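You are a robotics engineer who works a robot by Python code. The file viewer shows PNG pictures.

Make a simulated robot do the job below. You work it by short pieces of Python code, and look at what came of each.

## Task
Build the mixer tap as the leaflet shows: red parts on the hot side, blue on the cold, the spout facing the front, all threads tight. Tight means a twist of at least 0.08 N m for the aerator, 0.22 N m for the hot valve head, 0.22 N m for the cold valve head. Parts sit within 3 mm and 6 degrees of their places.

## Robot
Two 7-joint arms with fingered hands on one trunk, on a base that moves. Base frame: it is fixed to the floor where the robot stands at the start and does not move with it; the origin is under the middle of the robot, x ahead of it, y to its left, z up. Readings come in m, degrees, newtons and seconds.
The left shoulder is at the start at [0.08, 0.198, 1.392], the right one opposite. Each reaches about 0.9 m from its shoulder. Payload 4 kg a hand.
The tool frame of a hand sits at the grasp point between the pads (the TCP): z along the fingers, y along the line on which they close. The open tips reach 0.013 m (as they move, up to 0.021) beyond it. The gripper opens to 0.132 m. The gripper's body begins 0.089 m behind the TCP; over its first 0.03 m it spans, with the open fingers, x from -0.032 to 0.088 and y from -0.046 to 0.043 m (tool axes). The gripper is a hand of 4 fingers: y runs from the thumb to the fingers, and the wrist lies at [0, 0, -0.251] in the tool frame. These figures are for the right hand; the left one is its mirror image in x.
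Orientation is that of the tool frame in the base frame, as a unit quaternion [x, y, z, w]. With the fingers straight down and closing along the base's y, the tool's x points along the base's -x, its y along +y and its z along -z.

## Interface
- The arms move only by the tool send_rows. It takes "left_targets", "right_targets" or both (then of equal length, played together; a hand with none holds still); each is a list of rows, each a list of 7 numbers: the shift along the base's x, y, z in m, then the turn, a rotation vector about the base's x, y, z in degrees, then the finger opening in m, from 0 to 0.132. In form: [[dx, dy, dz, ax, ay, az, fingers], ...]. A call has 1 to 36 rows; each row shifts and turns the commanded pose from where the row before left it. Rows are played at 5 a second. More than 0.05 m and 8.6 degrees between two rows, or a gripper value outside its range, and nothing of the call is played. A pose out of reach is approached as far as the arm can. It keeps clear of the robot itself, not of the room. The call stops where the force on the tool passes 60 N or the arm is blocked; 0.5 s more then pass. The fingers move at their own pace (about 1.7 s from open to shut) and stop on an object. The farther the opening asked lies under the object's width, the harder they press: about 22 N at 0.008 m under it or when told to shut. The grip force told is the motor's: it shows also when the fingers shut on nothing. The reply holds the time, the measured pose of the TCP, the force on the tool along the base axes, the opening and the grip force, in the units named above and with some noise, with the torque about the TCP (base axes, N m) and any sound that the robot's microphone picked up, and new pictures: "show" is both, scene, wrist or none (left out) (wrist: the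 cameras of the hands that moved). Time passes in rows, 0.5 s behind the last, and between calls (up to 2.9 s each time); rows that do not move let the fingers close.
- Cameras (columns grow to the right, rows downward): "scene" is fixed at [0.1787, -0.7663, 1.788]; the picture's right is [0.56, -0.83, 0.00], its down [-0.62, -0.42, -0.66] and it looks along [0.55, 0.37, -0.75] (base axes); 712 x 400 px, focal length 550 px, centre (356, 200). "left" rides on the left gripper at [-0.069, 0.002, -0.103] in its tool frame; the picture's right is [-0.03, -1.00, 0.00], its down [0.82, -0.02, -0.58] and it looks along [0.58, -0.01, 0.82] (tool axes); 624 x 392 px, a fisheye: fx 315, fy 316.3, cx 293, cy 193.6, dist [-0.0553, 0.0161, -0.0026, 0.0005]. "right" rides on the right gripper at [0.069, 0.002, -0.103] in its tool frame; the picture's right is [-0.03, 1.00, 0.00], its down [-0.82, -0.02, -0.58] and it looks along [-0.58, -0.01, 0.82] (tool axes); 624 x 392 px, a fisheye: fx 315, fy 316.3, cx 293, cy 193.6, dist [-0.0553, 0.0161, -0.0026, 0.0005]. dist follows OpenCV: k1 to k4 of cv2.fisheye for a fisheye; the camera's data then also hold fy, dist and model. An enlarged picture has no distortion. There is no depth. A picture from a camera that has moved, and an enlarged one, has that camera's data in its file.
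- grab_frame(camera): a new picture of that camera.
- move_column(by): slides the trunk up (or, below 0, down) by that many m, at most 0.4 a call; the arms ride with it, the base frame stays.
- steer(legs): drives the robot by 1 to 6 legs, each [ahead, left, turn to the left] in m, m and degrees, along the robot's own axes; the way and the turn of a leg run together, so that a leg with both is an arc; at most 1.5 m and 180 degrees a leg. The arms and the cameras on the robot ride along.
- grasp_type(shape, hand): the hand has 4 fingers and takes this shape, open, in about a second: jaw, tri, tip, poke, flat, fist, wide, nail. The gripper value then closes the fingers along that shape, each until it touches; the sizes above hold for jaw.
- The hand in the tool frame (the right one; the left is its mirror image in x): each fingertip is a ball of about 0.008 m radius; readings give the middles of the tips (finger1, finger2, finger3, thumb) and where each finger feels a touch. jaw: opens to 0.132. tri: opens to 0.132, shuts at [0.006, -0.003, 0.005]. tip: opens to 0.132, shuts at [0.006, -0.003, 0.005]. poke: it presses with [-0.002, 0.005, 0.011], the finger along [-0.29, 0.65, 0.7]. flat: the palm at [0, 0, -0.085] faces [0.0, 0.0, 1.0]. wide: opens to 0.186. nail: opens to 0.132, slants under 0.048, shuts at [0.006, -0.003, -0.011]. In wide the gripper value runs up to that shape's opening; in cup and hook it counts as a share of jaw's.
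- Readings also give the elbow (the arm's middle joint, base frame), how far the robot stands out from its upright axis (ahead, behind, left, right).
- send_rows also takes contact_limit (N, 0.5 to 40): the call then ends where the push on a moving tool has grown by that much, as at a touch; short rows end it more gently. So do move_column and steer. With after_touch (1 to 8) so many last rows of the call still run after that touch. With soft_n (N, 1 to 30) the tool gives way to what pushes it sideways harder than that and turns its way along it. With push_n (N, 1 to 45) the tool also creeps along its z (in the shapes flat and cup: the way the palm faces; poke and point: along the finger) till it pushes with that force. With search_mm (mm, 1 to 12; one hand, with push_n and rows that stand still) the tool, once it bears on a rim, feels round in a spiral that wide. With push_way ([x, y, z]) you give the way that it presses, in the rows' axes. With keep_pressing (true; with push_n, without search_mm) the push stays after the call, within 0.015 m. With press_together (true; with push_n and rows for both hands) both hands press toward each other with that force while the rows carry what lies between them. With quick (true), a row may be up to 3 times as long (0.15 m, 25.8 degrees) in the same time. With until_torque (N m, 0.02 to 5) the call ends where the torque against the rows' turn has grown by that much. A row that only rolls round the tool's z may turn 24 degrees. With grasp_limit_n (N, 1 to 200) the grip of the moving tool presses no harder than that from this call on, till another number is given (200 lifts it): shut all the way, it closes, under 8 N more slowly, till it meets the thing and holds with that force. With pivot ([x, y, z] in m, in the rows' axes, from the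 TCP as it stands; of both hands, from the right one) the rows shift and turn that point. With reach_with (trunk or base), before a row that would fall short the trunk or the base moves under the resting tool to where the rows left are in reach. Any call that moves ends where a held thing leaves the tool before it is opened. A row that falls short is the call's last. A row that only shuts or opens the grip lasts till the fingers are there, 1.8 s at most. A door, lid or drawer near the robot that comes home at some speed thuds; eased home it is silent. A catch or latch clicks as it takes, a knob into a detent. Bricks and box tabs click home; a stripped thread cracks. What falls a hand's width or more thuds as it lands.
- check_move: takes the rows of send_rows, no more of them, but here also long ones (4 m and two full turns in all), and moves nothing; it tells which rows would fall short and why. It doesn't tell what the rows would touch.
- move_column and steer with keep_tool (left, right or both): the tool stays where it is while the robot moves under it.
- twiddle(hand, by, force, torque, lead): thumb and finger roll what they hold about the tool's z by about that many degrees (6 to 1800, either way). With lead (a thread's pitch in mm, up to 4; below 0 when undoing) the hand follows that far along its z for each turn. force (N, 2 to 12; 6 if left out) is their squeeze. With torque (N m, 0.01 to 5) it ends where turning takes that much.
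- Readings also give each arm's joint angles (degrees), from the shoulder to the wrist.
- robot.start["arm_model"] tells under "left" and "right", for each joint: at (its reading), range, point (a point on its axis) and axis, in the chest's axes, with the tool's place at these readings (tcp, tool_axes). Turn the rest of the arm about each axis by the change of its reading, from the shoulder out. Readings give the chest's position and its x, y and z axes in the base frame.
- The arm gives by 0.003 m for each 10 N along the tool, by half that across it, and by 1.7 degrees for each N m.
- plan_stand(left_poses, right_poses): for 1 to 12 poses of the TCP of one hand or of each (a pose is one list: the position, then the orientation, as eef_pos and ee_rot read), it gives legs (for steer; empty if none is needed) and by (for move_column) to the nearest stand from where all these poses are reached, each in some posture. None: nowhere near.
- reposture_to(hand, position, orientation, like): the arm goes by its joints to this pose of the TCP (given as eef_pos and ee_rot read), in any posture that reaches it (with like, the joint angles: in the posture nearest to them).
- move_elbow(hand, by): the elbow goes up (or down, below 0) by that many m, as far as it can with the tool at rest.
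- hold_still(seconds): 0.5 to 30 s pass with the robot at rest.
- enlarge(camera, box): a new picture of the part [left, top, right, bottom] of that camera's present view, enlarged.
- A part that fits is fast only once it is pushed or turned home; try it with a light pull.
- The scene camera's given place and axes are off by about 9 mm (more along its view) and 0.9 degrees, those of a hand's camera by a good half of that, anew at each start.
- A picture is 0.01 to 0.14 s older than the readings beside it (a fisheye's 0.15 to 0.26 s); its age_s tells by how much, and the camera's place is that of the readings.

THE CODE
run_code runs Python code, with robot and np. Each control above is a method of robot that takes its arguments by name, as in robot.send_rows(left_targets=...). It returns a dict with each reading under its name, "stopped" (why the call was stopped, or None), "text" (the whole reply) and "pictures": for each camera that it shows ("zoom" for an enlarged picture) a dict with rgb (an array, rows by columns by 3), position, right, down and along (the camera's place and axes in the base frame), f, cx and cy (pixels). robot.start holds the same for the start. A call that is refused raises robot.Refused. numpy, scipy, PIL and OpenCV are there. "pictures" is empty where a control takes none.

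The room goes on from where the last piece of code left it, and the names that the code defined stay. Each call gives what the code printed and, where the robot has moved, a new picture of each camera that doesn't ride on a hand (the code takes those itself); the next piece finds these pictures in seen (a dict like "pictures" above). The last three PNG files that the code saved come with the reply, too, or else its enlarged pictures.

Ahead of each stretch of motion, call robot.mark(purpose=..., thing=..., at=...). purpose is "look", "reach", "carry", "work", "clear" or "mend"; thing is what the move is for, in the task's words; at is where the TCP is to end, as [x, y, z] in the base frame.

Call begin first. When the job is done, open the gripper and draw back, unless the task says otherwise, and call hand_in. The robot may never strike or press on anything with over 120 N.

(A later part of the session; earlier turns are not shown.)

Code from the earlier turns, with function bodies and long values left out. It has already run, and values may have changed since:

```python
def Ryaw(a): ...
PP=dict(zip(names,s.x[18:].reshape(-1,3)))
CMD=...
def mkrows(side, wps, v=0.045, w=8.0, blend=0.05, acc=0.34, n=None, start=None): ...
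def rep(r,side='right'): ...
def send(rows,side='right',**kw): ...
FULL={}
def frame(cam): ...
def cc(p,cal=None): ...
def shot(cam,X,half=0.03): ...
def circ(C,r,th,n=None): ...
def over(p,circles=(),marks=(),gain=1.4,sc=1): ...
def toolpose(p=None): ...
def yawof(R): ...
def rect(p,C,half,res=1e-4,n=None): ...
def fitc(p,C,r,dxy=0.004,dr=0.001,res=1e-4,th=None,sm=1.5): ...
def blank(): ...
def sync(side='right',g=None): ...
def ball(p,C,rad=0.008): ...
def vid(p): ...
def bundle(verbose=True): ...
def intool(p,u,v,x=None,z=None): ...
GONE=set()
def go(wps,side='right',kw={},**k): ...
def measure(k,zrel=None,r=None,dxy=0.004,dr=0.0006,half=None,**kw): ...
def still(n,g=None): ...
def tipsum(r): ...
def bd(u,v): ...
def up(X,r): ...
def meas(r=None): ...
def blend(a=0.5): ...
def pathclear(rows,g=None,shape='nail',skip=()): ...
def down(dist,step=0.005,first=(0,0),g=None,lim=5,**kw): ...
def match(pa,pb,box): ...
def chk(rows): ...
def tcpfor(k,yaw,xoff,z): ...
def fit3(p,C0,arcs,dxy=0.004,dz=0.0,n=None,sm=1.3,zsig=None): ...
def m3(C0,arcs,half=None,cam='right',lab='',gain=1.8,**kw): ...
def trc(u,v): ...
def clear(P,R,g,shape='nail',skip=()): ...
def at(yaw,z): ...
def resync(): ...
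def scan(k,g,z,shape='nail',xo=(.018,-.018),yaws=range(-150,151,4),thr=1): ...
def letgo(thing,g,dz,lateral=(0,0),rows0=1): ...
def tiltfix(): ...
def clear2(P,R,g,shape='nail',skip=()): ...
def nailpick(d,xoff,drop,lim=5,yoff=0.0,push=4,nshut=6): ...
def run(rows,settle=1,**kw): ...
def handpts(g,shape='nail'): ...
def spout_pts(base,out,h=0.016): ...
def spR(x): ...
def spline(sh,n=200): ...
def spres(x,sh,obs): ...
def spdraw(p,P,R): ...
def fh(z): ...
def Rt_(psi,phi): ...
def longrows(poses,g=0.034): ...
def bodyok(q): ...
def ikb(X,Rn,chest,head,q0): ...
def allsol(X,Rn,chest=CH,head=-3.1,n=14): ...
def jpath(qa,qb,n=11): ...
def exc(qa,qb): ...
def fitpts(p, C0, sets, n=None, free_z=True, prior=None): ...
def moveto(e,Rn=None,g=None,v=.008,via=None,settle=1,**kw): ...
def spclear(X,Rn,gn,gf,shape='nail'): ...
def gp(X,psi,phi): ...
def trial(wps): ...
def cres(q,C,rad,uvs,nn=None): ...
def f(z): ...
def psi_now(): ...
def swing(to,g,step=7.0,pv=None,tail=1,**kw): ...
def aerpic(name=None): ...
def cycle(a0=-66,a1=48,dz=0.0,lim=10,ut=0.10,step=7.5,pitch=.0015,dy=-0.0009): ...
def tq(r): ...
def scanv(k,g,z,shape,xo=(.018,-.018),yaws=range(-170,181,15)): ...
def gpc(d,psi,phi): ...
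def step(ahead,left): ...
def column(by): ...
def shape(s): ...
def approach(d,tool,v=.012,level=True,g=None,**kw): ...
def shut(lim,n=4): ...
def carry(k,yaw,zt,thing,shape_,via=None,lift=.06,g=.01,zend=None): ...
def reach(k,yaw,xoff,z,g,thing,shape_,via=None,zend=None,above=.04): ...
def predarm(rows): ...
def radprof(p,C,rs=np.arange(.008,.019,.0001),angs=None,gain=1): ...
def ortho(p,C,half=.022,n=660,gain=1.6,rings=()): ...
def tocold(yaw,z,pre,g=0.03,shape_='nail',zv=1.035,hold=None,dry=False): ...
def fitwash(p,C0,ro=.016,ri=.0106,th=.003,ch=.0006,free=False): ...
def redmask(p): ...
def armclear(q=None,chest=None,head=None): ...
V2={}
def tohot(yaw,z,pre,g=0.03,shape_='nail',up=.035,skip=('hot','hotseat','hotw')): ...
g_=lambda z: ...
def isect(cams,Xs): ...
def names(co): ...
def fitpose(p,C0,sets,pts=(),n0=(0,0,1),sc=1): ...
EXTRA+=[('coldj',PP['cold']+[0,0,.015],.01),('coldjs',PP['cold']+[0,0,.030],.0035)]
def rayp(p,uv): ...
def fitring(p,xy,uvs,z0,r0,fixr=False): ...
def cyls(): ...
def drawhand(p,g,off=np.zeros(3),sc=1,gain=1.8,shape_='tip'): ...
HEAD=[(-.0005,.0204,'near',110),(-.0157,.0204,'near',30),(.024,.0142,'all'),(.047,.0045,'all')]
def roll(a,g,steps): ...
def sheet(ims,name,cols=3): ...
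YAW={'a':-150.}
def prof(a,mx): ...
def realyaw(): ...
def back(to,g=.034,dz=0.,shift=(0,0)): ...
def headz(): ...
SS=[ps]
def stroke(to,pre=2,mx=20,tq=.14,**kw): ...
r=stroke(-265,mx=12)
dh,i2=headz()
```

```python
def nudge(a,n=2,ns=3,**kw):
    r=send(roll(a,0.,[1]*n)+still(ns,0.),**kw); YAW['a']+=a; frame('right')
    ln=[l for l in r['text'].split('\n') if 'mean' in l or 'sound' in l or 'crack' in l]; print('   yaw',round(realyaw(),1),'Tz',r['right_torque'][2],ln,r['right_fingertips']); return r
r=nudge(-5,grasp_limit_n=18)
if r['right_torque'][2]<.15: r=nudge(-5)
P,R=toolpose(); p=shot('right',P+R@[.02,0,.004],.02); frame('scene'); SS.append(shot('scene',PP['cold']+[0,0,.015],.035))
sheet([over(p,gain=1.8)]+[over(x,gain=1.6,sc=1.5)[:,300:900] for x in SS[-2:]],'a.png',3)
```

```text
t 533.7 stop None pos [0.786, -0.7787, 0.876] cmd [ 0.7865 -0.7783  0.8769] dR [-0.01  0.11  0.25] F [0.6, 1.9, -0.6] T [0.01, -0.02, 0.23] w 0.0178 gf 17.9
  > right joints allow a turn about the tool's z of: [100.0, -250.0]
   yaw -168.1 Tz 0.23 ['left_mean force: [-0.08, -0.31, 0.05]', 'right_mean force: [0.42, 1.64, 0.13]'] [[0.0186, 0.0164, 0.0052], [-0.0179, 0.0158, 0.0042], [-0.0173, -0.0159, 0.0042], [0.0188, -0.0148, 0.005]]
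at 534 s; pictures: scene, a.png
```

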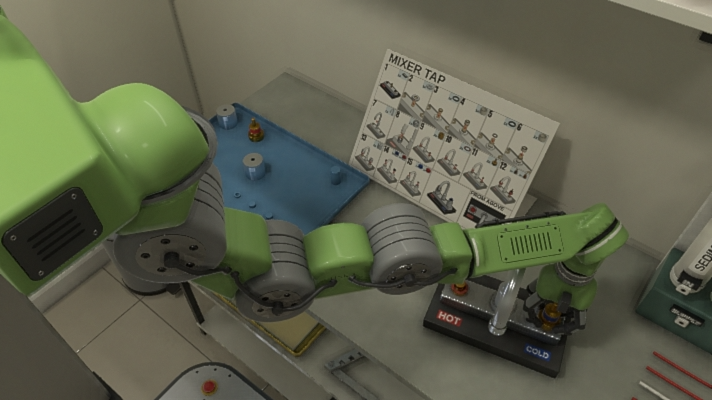

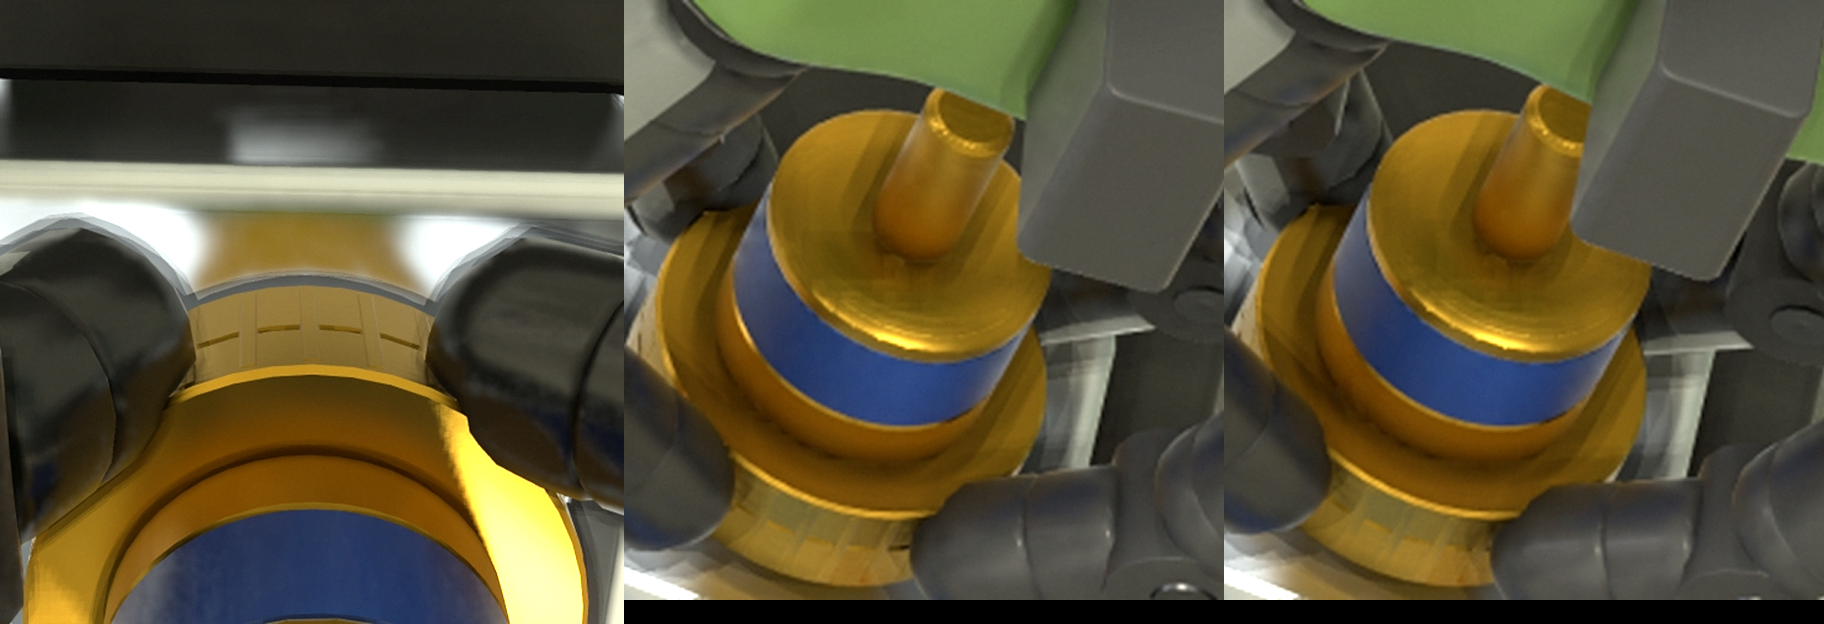

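```python
r=nudge(-4)
P,R=toolpose(); p2=shot('right',P+R@[.02,0,.004],.02); frame('scene'); SS.append(shot('scene',PP['cold']+[0,0,.015],.035))
sheet([over(p2,gain=1.8)]+[over(x,gain=1.6,sc=1.5)[:,300:900] for x in SS[-2:]],'a.png',3)
```

```text
t 534.8 stop None pos [0.786, -0.7787, 0.8761] cmd [ 0.7865 -0.7783  0.8769] dR [0.11 0.12 0.58] F [1.7, 1.7, -0.5] T [0.05, -0.04, 0.39] w 0.0175 gf 18.1
  > right joints allow a turn about the tool's z of: [100.0, -250.0]
   yaw -171.7 Tz 0.39 ['left_mean force: [0.0, -0.18, 0.17]', 'right_mean force: [1.09, 1.89, -0.11]'] [[0.0186, 0.0164, 0.0052], [-0.0183, 0.0173, 0.003], [-0.0173, -0.0159, 0.0042], [0.0189, -0.0158, 0.0041]]
at 535 s; pictures: scene, a.png
```

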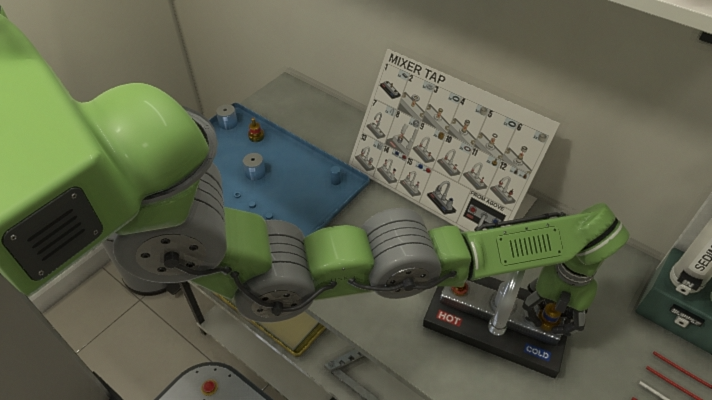

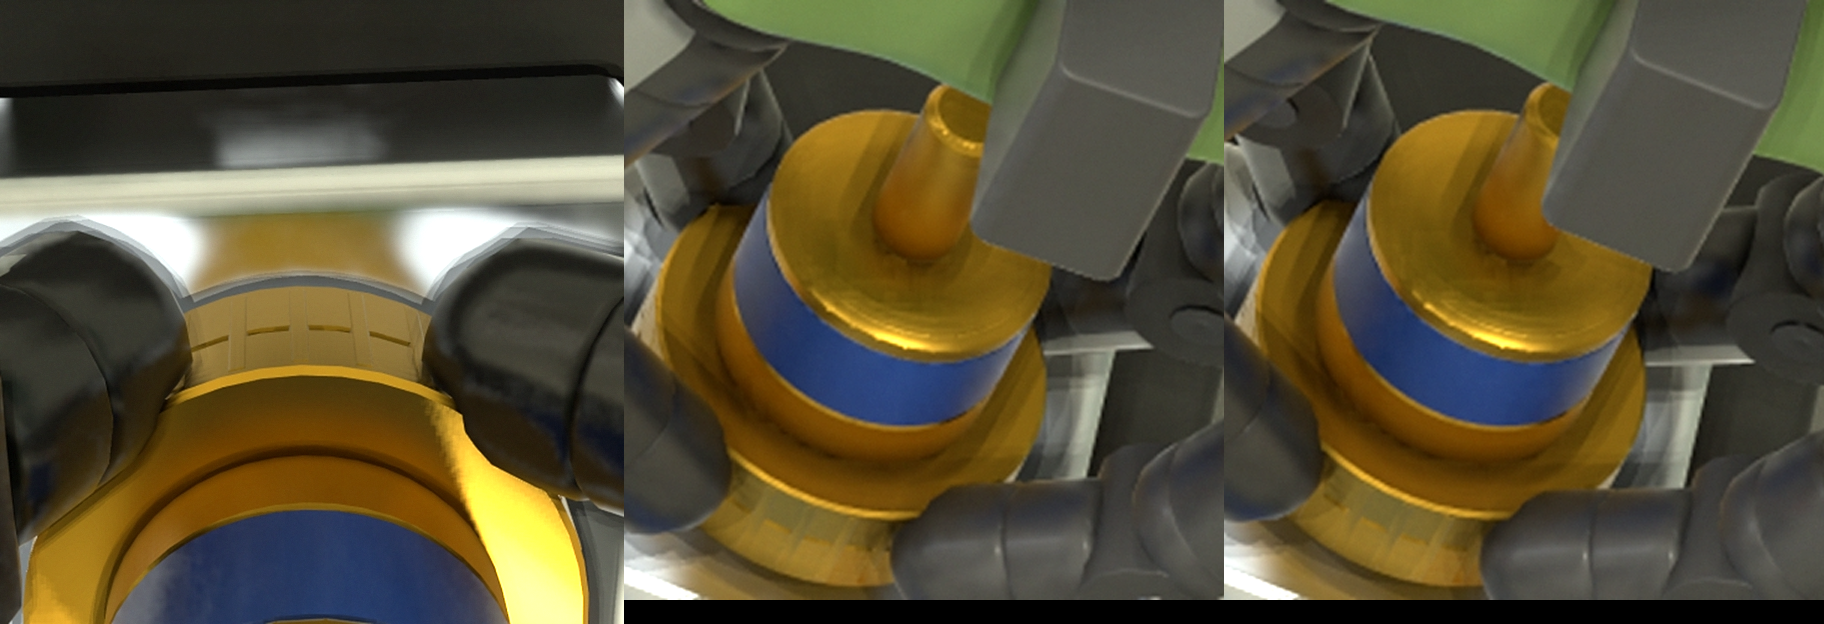

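```python
CMD['right']['R']=Ryaw(realyaw()); CMD['right']['p']=meas()
EXTRA=[x for x in EXTRA if not x[0].startswith('cold')]+[('coldh%d'%i,np.r_[PP['cold'][:2],z],r_) for i,(z,r_) in enumerate(((.88,.021),(.9045,.015),(.9285,.005)))]
print('hr',[(a,)+clear(np.r_[PP['hr'][:2],.819],Ryaw(a),.042,'tip',('hr',)) for a in range(-100,71,10)])
c=CMD['right']['p'].copy(); robot.mark(purpose='clear',thing='cold (blue) valve head',at=[float(x) for x in c+[0,0,.07]])
r=send(still(1,.038)+mkrows('right',[(c+[0,0,.07],None,.038)],start=dict(CMD['right'],g=.038),v=.04)); frame('right'); blend()
P,R=toolpose(); d_,i1=m3(np.r_[PP['cold'][:2],.88],HEAD,lab='head',dz=.004,dxy=.003,half=.04)
frame('scene'); ps=shot('scene',PP['cold']+[0,0,.025],.04); sheet([i1,over(ps,gain=1.6,sc=1.5)],'a.png',2)
```

```text
hr [(-100, 12.6, 'rim'), (-90, 12.9, 'rim'), (-80, 11.1, 'rim'), (-70, 10.4, 'rim'), (-60, 10.7, 'rim'), (-50, 12.1, 'rim'), (-40, 14.6, 'rim'), (-30, 14.2, 'sh2'), (-20, 12.5, 'sh2'), (-10, 13.9, 'sh2'), (0, 18.2, 'sh2'), (10, 14.0, 'sh2'), (20, 12.5, 'sh2'), (30, 14.2, 'sh2'), (40, 12.3, 'rim'), (50, 10.8, 'rim'), (60, 10.4, 'rim'), (70, 11.0, 'rim')]
t 537.1 stop None pos [0.7854, -0.779, 0.9482] cmd [ 0.7863 -0.7788  0.9467] dR [-0.11 -0.12 -0.58] F [-0.1, 0.1, -0.8] T [0.0, 0.02, -0.04] w 0.0392 gf 0.2
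  > right joints allow a turn about the tool's z of: [90.0, -260.0]
head rel [ -0.85   0.68 -66.7 ] tool [-0.68 -0.91 66.7 ] score 0.83 abs [ 0.7865 -0.7779  0.8818]
at 537 s; pictures: scene, a.png
```

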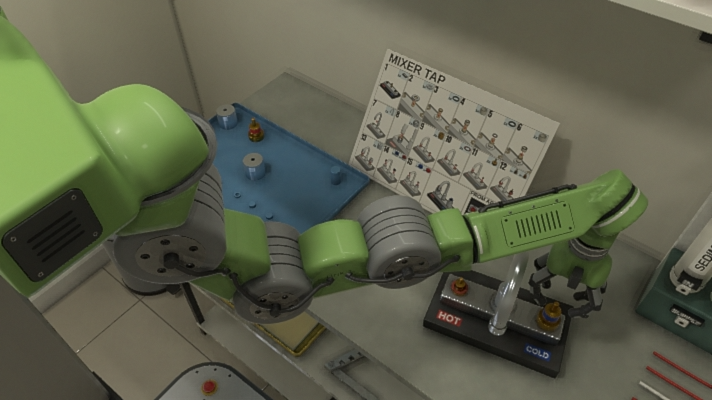

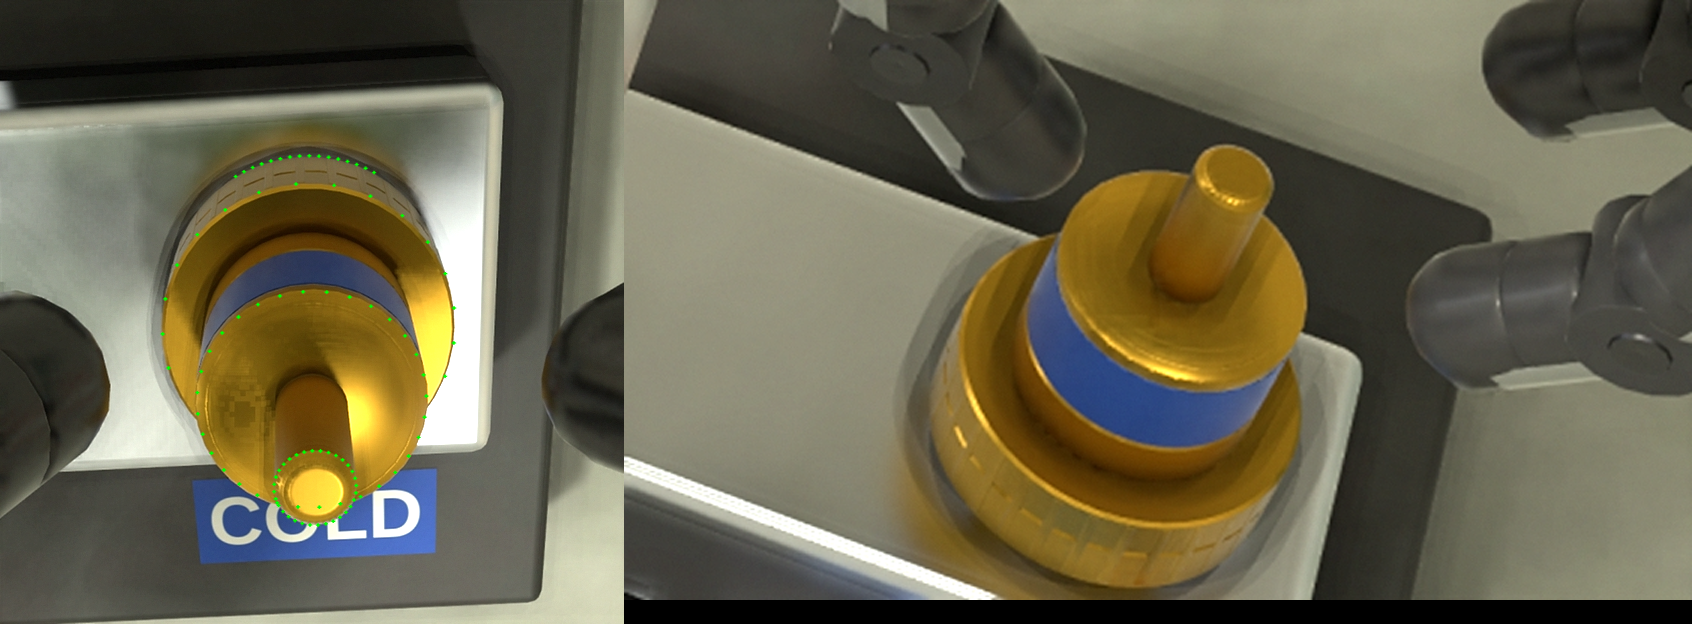

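```python
c=CMD['right']['p'].copy(); a0=YAW['a']
robot.mark(purpose='reach',thing='hot (red) valve head',at=[float(PP['hr'][0]),float(PP['hr'][1]),0.819])
B=np.array([.907,-.205,.975])
rows=mkrows('right',[((0.82,-0.785,1.02),Ryaw(a0),.039),((0.835,-0.66,1.035),Ryaw(-165)),((0.85,-0.45,1.01),Ryaw(-95)),(B,Ryaw(-5),.043)],blend=.05,w=8.4)
pc=pathclear(rows,None,'tip',skip=('cold',)); print(len(rows),min(pc),min(predarm(rows)[0]))
if min(pc)[0]>6:
    r=run(rows,settle=0)
    if r and not r['stopped']:
        r=step(-.008,.254); print(r['stands out']); r=column(-.06)
        P,R=toolpose(); d,i1=m3(np.r_[PP['hr'][:2],.821],HEAD,lab='hr',dz=.003,dxy=.006,half=.04)
        sheet([i1,over(FULL['right'],gain=1.6)],'a.png',2)
```

```text
26 (13.6, 'spoutarch') 81
t 543.4 stop None pos [0.9069, -0.2061, 0.9752] cmd [ 0.907 -0.205  0.975] dR [ 0.22 -0.12 -0.62] F [0.8, 0.4, -0.2] T [-0.02, -0.03, 0.02] w 0.0426 gf 0.1
  > right joints allow a turn about the tool's z of: [190.0, -170.0]
base [0.3058, 0.0684, -2.9] chest [0.3094, 0.0696, 1.3212] None [0.9124 0.0491 0.9748]
[0.664, 0.275, 0.597, 0.283]
chest [0.3091, 0.0679, 1.2635] None
hr rel [ -1.95   5.65 -91.35] tool [ 2.47  5.39 91.35] score 0.9 abs [0.9094 0.0525 0.825 ]
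at 547 s; pictures: scene, a.png
```

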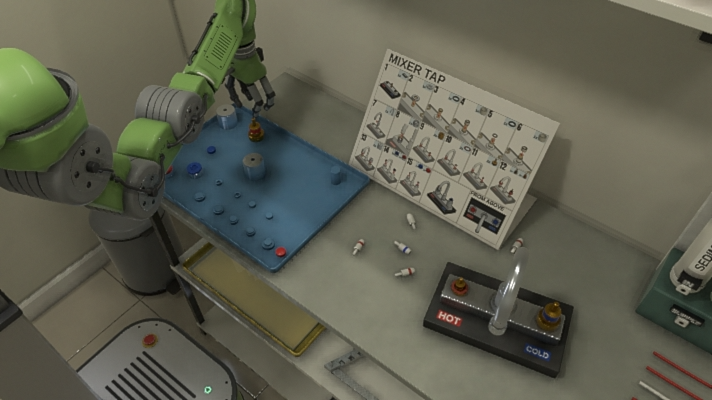

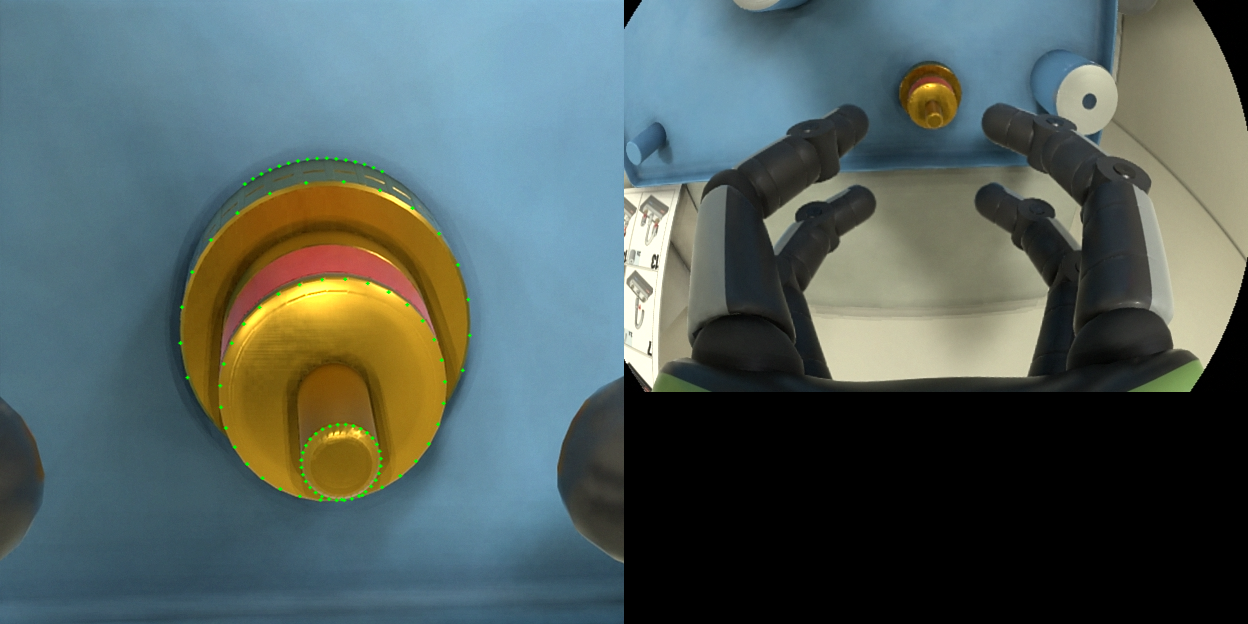

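```python
V2['sh2']=shot('right',PP['sh2']-[0,0,.02],.045)
R=CMD['right']['R']; e=d-R@[.0012,0,.022]; c=CMD['right']['p'].copy()
rows=mkrows('right',[(c+[e[0],e[1],-.03],None,.043),(c+e,)],v=.025,blend=.02); print(min(pathclear(rows,None,'tip',skip=('hr',))))
r=run(rows)
P,R=toolpose(); d,i1=m3(P+R@[0,0,.024],HEAD,lab='hr',dz=.003,dxy=.003,half=.045)
sheet([i1,over(V2['sh2'],gain=1.6)],'a.png',2)
```

```text
(23.9, 'sh2')
t 548.8 stop None pos [0.9104, 0.0536, 0.8477] cmd [0.9111 0.0533 0.8461] dR [0.13 0.22 0.01] F [-0.1, 0.5, -0.2] T [0.03, -0.02, 0.02] w 0.043 gf 0.0
  > right joints allow a turn about the tool's z of: [200.0, -150.0]
hr rel [ -0.88  -0.33 -23.87] tool [ 0.82 -0.39 23.87] score 0.97 abs [0.9105 0.053  0.8236]
at 549 s; pictures: scene, a.png
```

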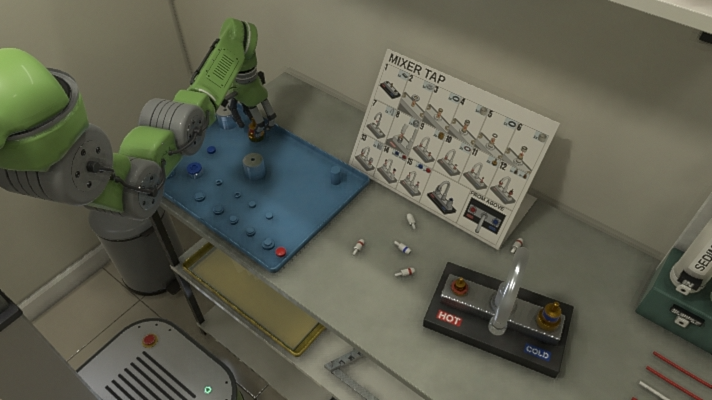

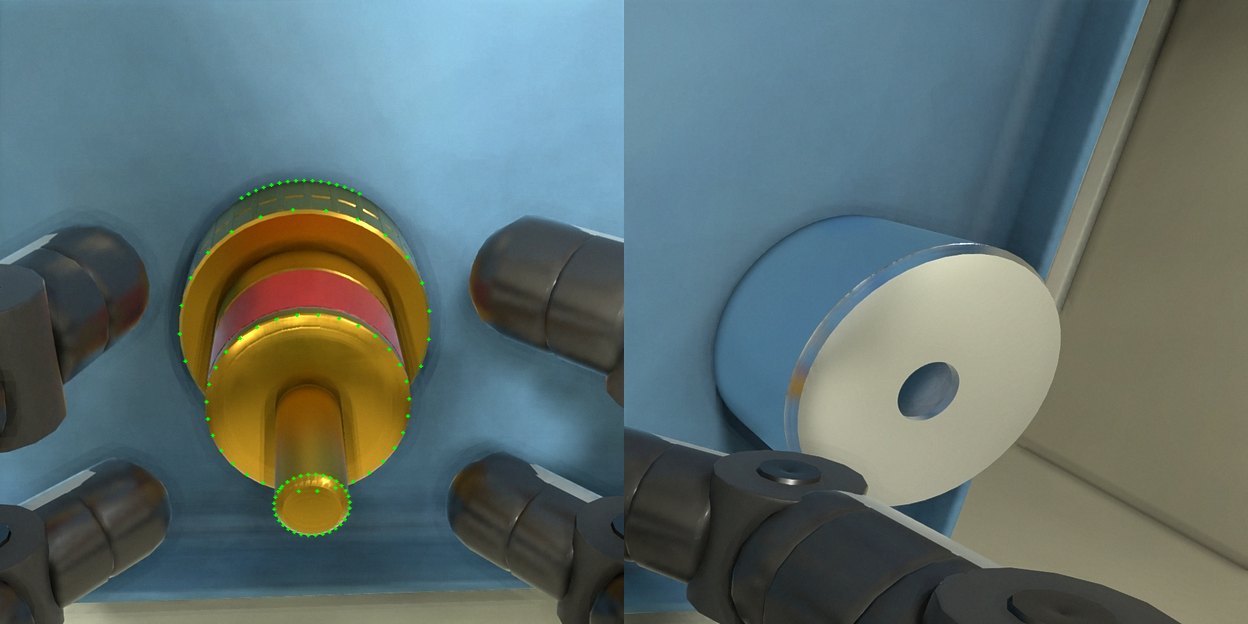

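```python
r=approach(d,[.0006,0,-.003],v=.014,contact_limit=4)
r=send(still(3,0.0),grasp_limit_n=10); frame('right'); tipsum(r)
P,R=toolpose(); dh,i1=m3(P+R@[0,0,-.003],HEAD,lab='hr',dz=.002,dxy=.002,half=.045)
GONE.add('hr'); c=CMD['right']['p'].copy(); Rs_=CMD['right']['R'].copy(); A=np.r_[PP['hot'][:2],.938]
rows=[[0,0,.004,0,0,0,0],[0,0,.01,0,0,0,0]]+mkrows('right',[(c+[0,0,.10],Rs_),(A+[.01,.10,.03],Ryaw(62)),(A+[0,.005,.02],),(A,)],start=dict(p=c+[0,0,.014],R=Rs_,g=0.),blend=.05)
pc=pathclear(rows,.02,'tip',skip=('hot',)); pa=predarm(rows); print(len(rows),min(pc),pc[-4:],min(pa[0]),pa[1])
print(robot.check_move(right_targets=rows+[[0,0,-.03,0,0,0,0]]*2)['text'][:100])
sheet([i1,over(FULL['right'],gain=1.6)],'a.png',2)
```

```text
t 550.5 stop None pos [0.9106, 0.0524, 0.8206] cmd [0.9107 0.053  0.82  ] dR [0.12 0.11 0.01] F [-0.3, 0.0, -0.1] T [-0.01, 0.01, -0.03] w 0.043 gf 0.1
  > right joints allow a turn about the tool's z of: [200.0, -150.0]
t 552.2 stop None pos [0.9106, 0.0527, 0.8201] cmd [0.9107 0.053  0.82  ] dR [0.13 0.22 0.01] F [-0.4, -0.4, 0.0] T [0.02, 0.0, 0.0] w 0.0212 gf 7.8
  > right joints allow a turn about the tool's z of: [200.0, -150.0]
tips [[0.0173, 0.0165, 0.0051], [-0.0184, 0.0167, 0.0046], [-0.0178, -0.018, 0.0045], [0.0195, -0.0179, 0.0048]] [('right_touch', [[0.0132, 0.0127, 0.0053], [-0.0152, 0.0135, 0.005], [-0.0142, -0.0138, 0.0054], [0.0153, -0.0139, 0.0051]])]
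hr rel [-0.36 -0.66  3.21] tool [ 0.29 -0.7  -3.21] score 0.88 abs [0.9094 0.0537 0.8226]
21 (-2.2, 'spoutarch') [(70.8, 'hotjs'), (30.4, 'spoutarch'), (4.4, 'spoutarch'), (-2.2, 'spoutarch')] 110 [  48.   56.   11.   39.   50. -135. -153.]
every row is in reach
right fingertips at the last pose, as now bent (base frame): [[0.734, -0.619,
at 552 s; pictures: scene, a.png
```

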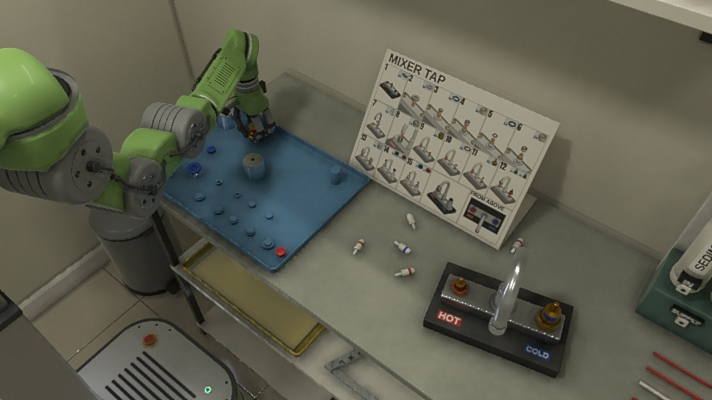

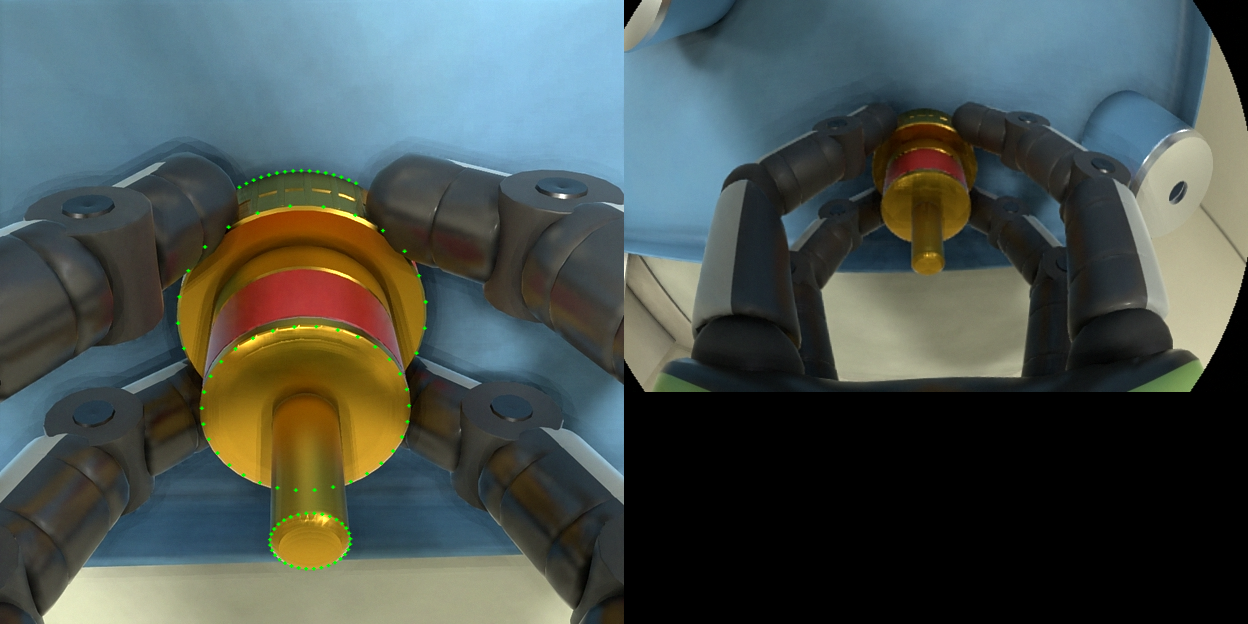

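```python
sk=('hot','hotseat','hotw','hotj','hotjs')
tab={a:min(clear(np.r_[PP['hot'][:2],z],Ryaw(a),.02,'tip',sk+('pin','stack'))[0] for z in np.arange(.88,.965,.01)) for a in range(20,66,5)}; print(tab)
ya=max(a for a in tab if tab[a]>=12); print(ya)
robot.mark(purpose='carry',thing='hot (red) valve head',at=[float(A[0]),float(A[1]),.882])
rows=[[0,0,.004,0,0,0,0],[0,0,.01,0,0,0,0]]+mkrows('right',[(c+[0,0,.10],Rs_),(A+[.01,.10,.03],Ryaw(ya)),(A+[0,.005,.02],),(A,)],start=dict(p=c+[0,0,.014],R=Rs_,g=0.),blend=.05)
pc=pathclear(rows,.02,'tip',skip=('hot',)); print(len(rows),min(pc),pc[-4:])
if min(pc)[0]>8:
    r=run(rows,settle=2); tipsum(r); YAW['a']=float(ya)
    P,R=toolpose(); dh,i1=m3(P+R@[0,0,-.003],HEAD,lab='hr',dz=.002,dxy=.002,half=.045)
    dw_,i2=m3(PP['hot']+[0,0,.0012],[(0,.016,'near',85)],lab='washer',dz=.002,dxy=.004,half=.026)
    sheet([i1,i2],'a.png',2)
```

```text
{20: 13.1, 25: 11.5, 30: 10.7, 35: 10.9, 40: 12.0, 45: 13.1, 50: 8.2, 55: 3.6, 60: -0.7, 65: -4.6}
45
21 (13.4, 'spoutarch') [(69.0, 'hotjs'), (45.8, 'spoutarch'), (19.2, 'spoutarch'), (13.4, 'spoutarch')]
t 558.1 stop None pos [0.7554, -0.6123, 0.9378] cmd [ 0.7572 -0.6108  0.938 ] dR [0.11 0.04 0.18] F [0.6, -0.6, -0.8] T [0.01, -0.01, 0.02] w 0.021 gf 9.8
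  > right joints allow a turn about the tool's z of: [320.0, -40.0]
tips [[0.0182, 0.016, 0.0048], [-0.018, 0.0163, 0.0051], [-0.0178, -0.018, 0.0045], [0.0195, -0.017, 0.0036]] [('right_touch', [[0.0141, 0.0131, 0.0054], [-0.0146, 0.0122, 0.0049], [-0.0152, -0.0143, 0.0053], [0.0143, -0.0133, 0.004]])]
hr rel [ 1.12 -1.15  3.1 ] tool [ 0.01 -1.59 -3.11] score 0.79 abs [ 0.7569 -0.6135  0.9403]
washer rel [ -0.21   0.88 -62.74] tool [-0.37  0.53 62.74] score 1.09 abs [ 0.7555 -0.6115  0.8745]
at 558 s; pictures: scene, a.png
```

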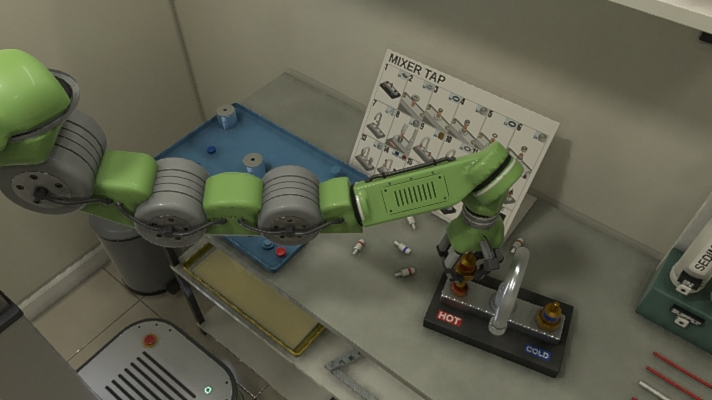

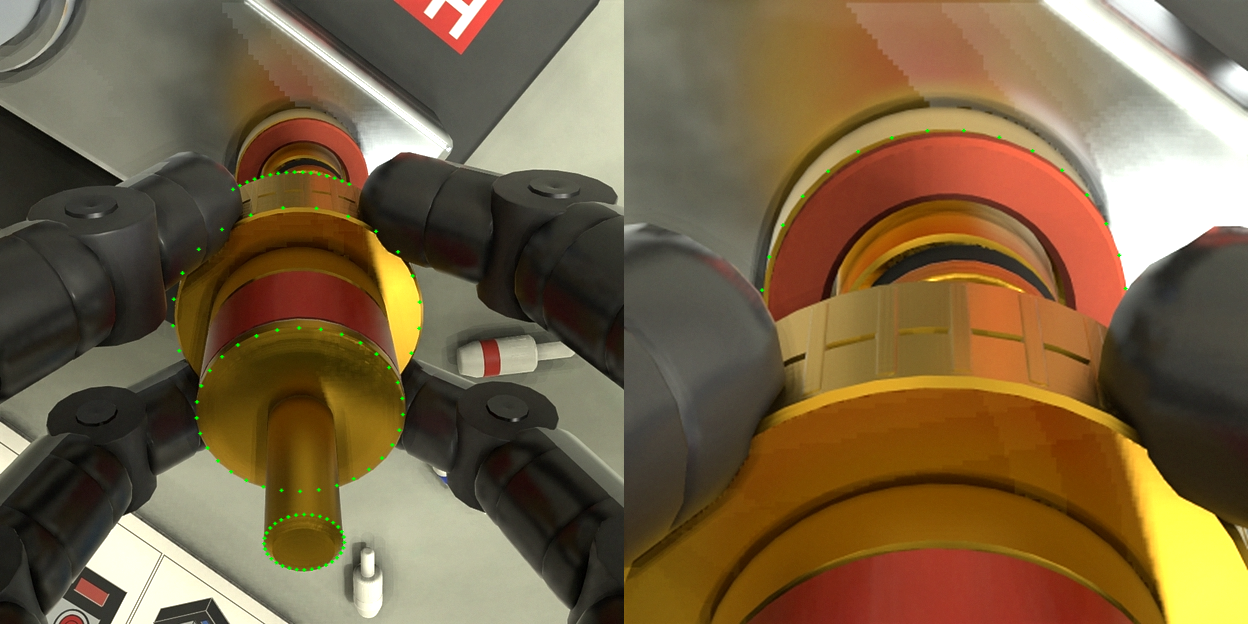

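```python
e=R@np.array([-.0009,.0018,.052]); e[2]=-.026; print(e)
r=moveto(e,via=[e[0],e[1],-.008],v=.008,settle=2)
P,R=toolpose(); dh,i1=m3(P+R@[0,-.001,-.003],HEAD,lab='hr',dz=.002,dxy=.002,half=.045)
dw_,i2=m3(P+R@[0,-.0013,.039],[(0,.016,'near',60)],lab='washer',dz=.001,dxy=.002,half=.026)
frame('scene'); ps=shot('scene',PP['hot']+[0,0,.02],.035)
sheet([i1,i2,over(ps,gain=1.6)[:,50:674]],'a.png',3)
```

```text
[-0.0007  0.0021 -0.026 ]
t 560.0 stop None pos [0.7561, -0.6096, 0.912] cmd [ 0.7557 -0.6095  0.9118] dR [0.21 0.09 0.18] F [0.2, 0.2, -0.8] T [-0.01, 0.01, 0.03] w 0.0212 gf 9.4
  > right joints allow a turn about the tool's z of: [320.0, -30.0]
hr rel [ 0.9  -1.03  3.22] tool [ 0.1  -1.36 -3.22] score 0.86 abs [ 0.7569 -0.6111  0.9146]
washer rel [ -0.21  -2.61 -37.53] tool [ 1.97 -1.79 37.53] score 1.0 abs [ 0.7558 -0.6126  0.8738]
at 560 s; pictures: scene, a.png
```

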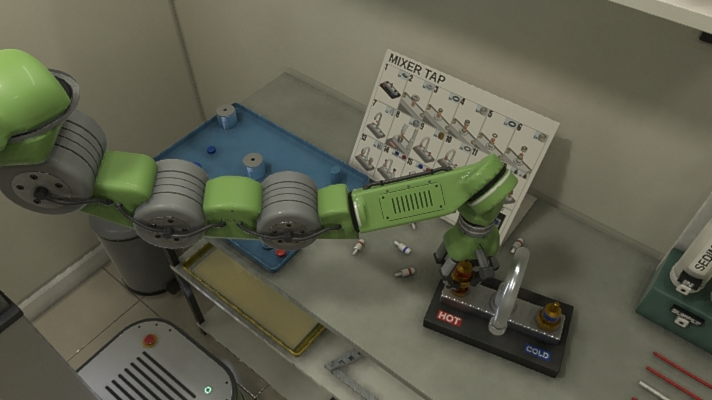

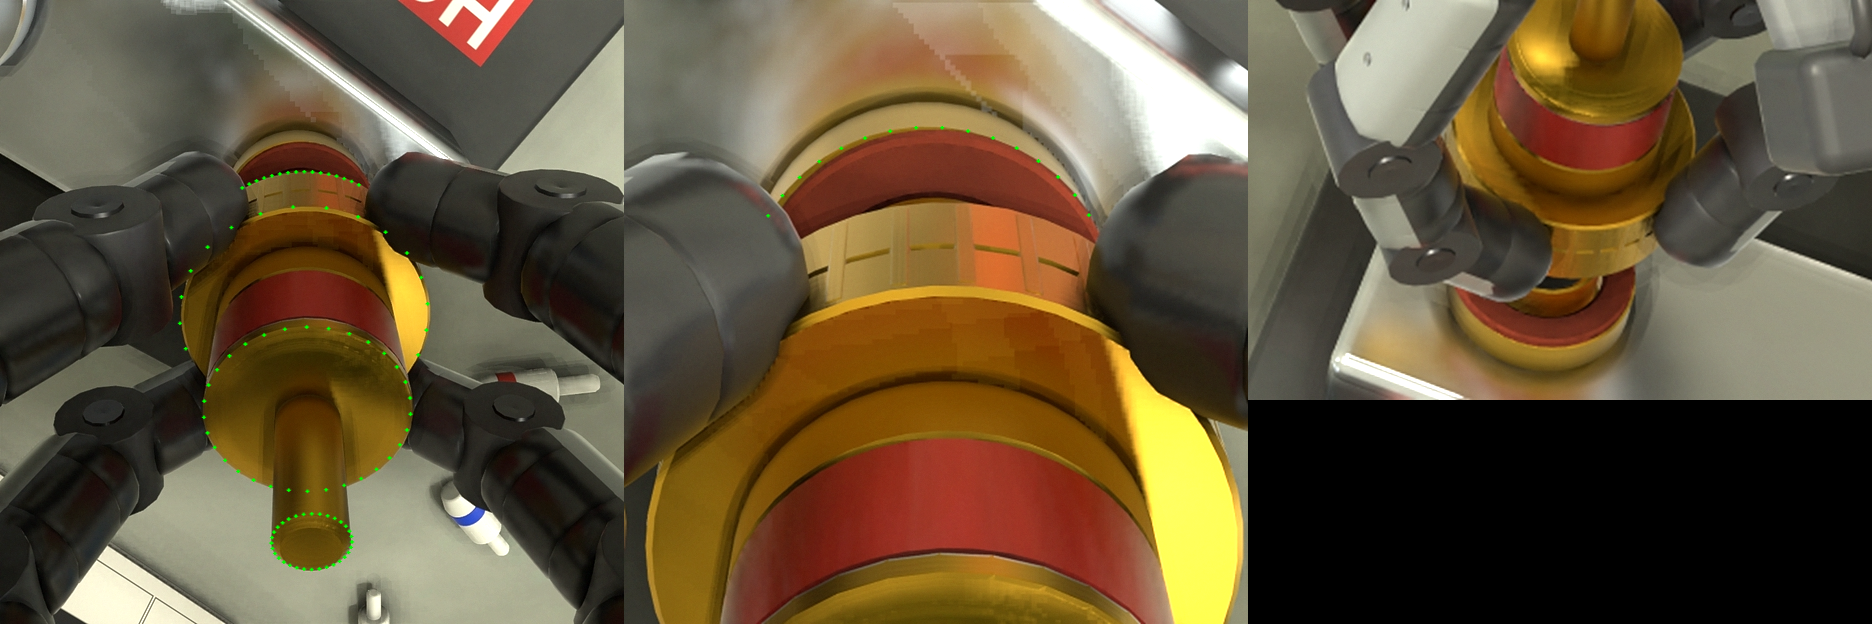

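```python
e=R@np.array([.0003,-.0006,0]); z0=meas()[2]
r=down(0.033,step=.004,first=e[:2],lim=3,soft_n=1.5); tipsum(r); trav=z0-meas()[2]; print('travel',trav,meas())
if trav>.028:
    robot.mark(purpose='work',thing='hot (red) valve head',at=[float(x) for x in meas()-[0,0,.004]])
    CMD['right']['p']=meas(); a=-226-YAW['a']
    r=send(still(1,0.)+roll(a,0.,prof(a,19)),push_n=2.5,until_torque=.14); YAW['a']=-226.; frame('right'); print(realyaw(),meas()); tipsum(r)
    if r['stopped']: YAW['a']=realyaw(); CMD['right']['R']=Ryaw(YAW['a'])
    CMD['right']['p'][2]=meas()[2]
dh,i1=headz(); frame('scene'); SH_=[shot('scene',PP['hot']+[0,0,.015],.035)]
sheet([i1,over(SH_[-1],gain=1.6,sc=1.5)],'a.png',2)
```

```text
t 562.5 stop stopped in row 10 (right hand): the force on the tool changed by as much as was asked; the commanded pose now lies on the row's line, as far along as the tool got pos [0.7565, -0.6106, 0.8825] cmd [ 0.7559 -0.6101  0.8788] dR [0.06 0.15 0.18] F [0.2, -1.4, -0.5] T [-0.01, 0.02, 0.04] w 0.0217 gf 9.6
  > right joints allow a turn about the tool's z of: [320.0, -30.0]
  > stopped in row 10 (right hand): the force on the tool changed by as much as was asked; the commanded pose now lies on the row's line, as far along as the tool got
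tips [[0.0183, 0.0158, 0.0036], [-0.0181, 0.0144, 0.0056], [-0.0182, -0.0178, 0.0046], [0.0194, -0.0179, 0.0048]] [('right_touch', [[0.0153, 0.0118, 0.0035], [-0.0154, 0.0109, 0.0048], [-0.0151, -0.0136, 0.0042], [0.0159, -0.0143, 0.0046]])]
travel 0.02901043508736345 [ 0.7568 -0.6103  0.8827]
t 566.4 stop None pos [0.7562, -0.6106, 0.8817] cmd [ 0.7568 -0.6103  0.8827] dR [-0.11  0.04 -0.41] F [0.8, -4.3, -0.3] T [-0.05, 0.03, 0.05] w 0.0217 gf 9.7
  > right joints allow a turn about the tool's z of: [50.0, -300.0]
-226.4122706725333 [ 0.7565 -0.6115  0.8822]
tips [[0.0181, 0.0165, 0.0046], [-0.0176, 0.0157, 0.005], [-0.0181, -0.017, 0.004], [0.0192, -0.017, 0.0041]] [('right_touch', [[0.0153, 0.0125, 0.0048], [-0.0149, 0.012, 0.0045], [-0.0145, -0.0126, 0.0036], [0.0151, -0.0139, 0.0041]])]
head rel [0.84 0.47 3.13] tool [ 0.24 -0.92 -3.13] score 0.84 abs [ 0.7576 -0.6119  0.8858]
at 566 s; pictures: scene, a.png
```

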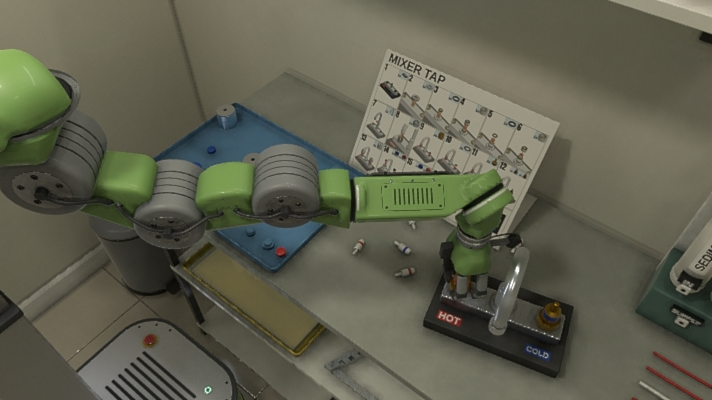

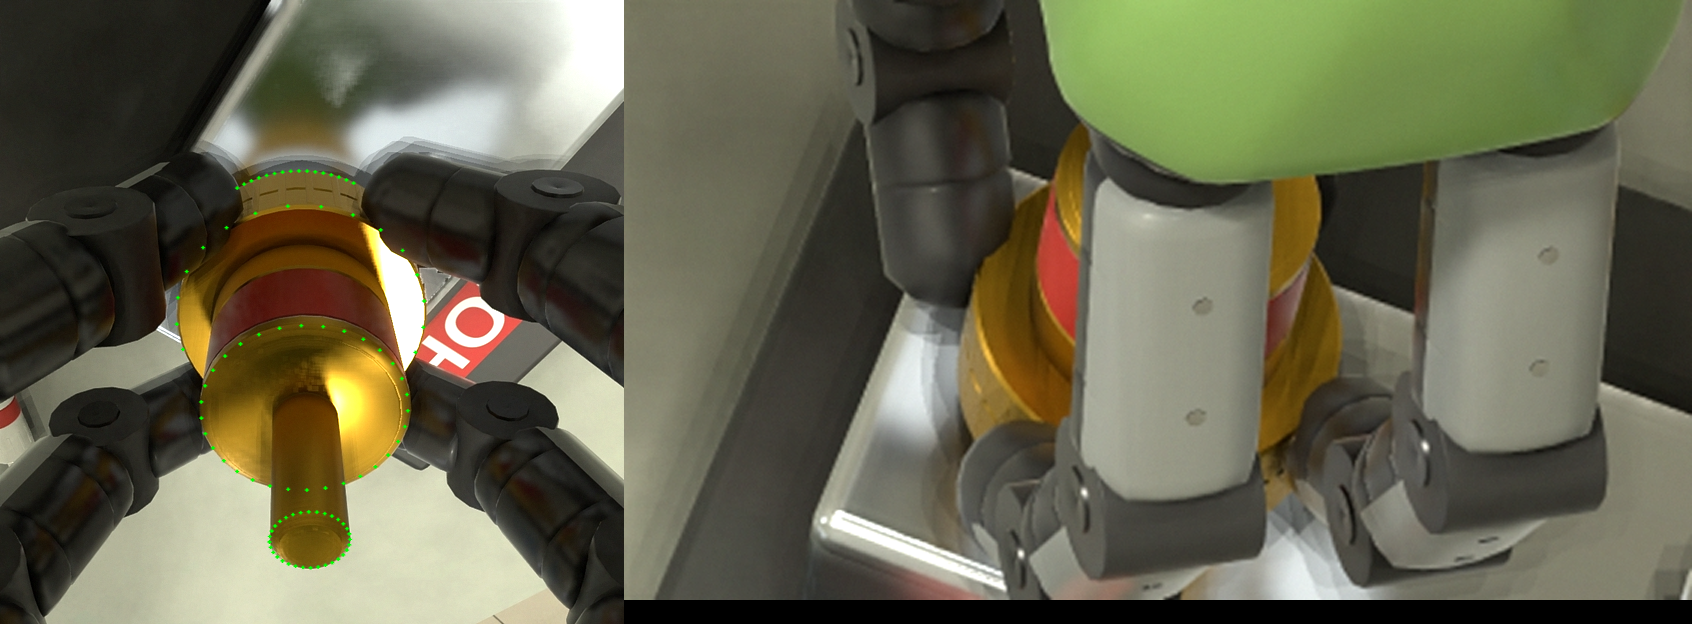

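```python
print(clear(np.r_[PP['hot'][:2],.883],Ryaw(58),.034,'tip',sk+('pin','stack')))
r=back(58,shift=(.0001,-.0007),dz=.0003); frame('right'); dh,i0=headz(); frame('scene'); SB_=[shot('scene',PP['hot']+[0,0,.015],.035)]
r=stroke(-226,mx=19,grasp_limit_n=9); dh,i1=headz(); frame('scene'); SH_.append(shot('scene',PP['hot']+[0,0,.015],.035))
sheet([i0]+[over(x,gain=1.6,sc=1.5)[:,200:800] for x in SH_[-2:]],'a.png',3)
```

```text
(21.1, 'spoutarch')
t 571.5 stop None pos [0.7568, -0.6101, 0.8798] cmd [ 0.7569 -0.611   0.8825] dR [0.19 0.37 0.15] F [0.3, 0.6, 0.3] T [0.01, 0.03, -0.03] w 0.0342 gf 0.1
  > right joints allow a turn about the tool's z of: [330.0, -10.0]
head rel [ 1.31 -0.96  3.17] tool [ 0.12 -1.59 -3.18] score 0.85 abs [ 0.757  -0.6105  0.8834]
t 576.2 stop None pos [0.7578, -0.6111, 0.8792] cmd [ 0.7569 -0.611   0.8813] dR [-0.21  0.09 -0.31] F [2.1, -5.0, -0.4] T [-0.02, -0.02, 0.07] w 0.0223 gf 8.6
  > right joints allow a turn about the tool's z of: [50.0, -300.0]
   yaw -226.3 z 0.8792
head rel [0.57 0.52 4.18] tool [ 0.02 -0.77 -4.18] score 0.84 abs [ 0.7581 -0.61    0.8833]
at 576 s; pictures: scene, a.png
```

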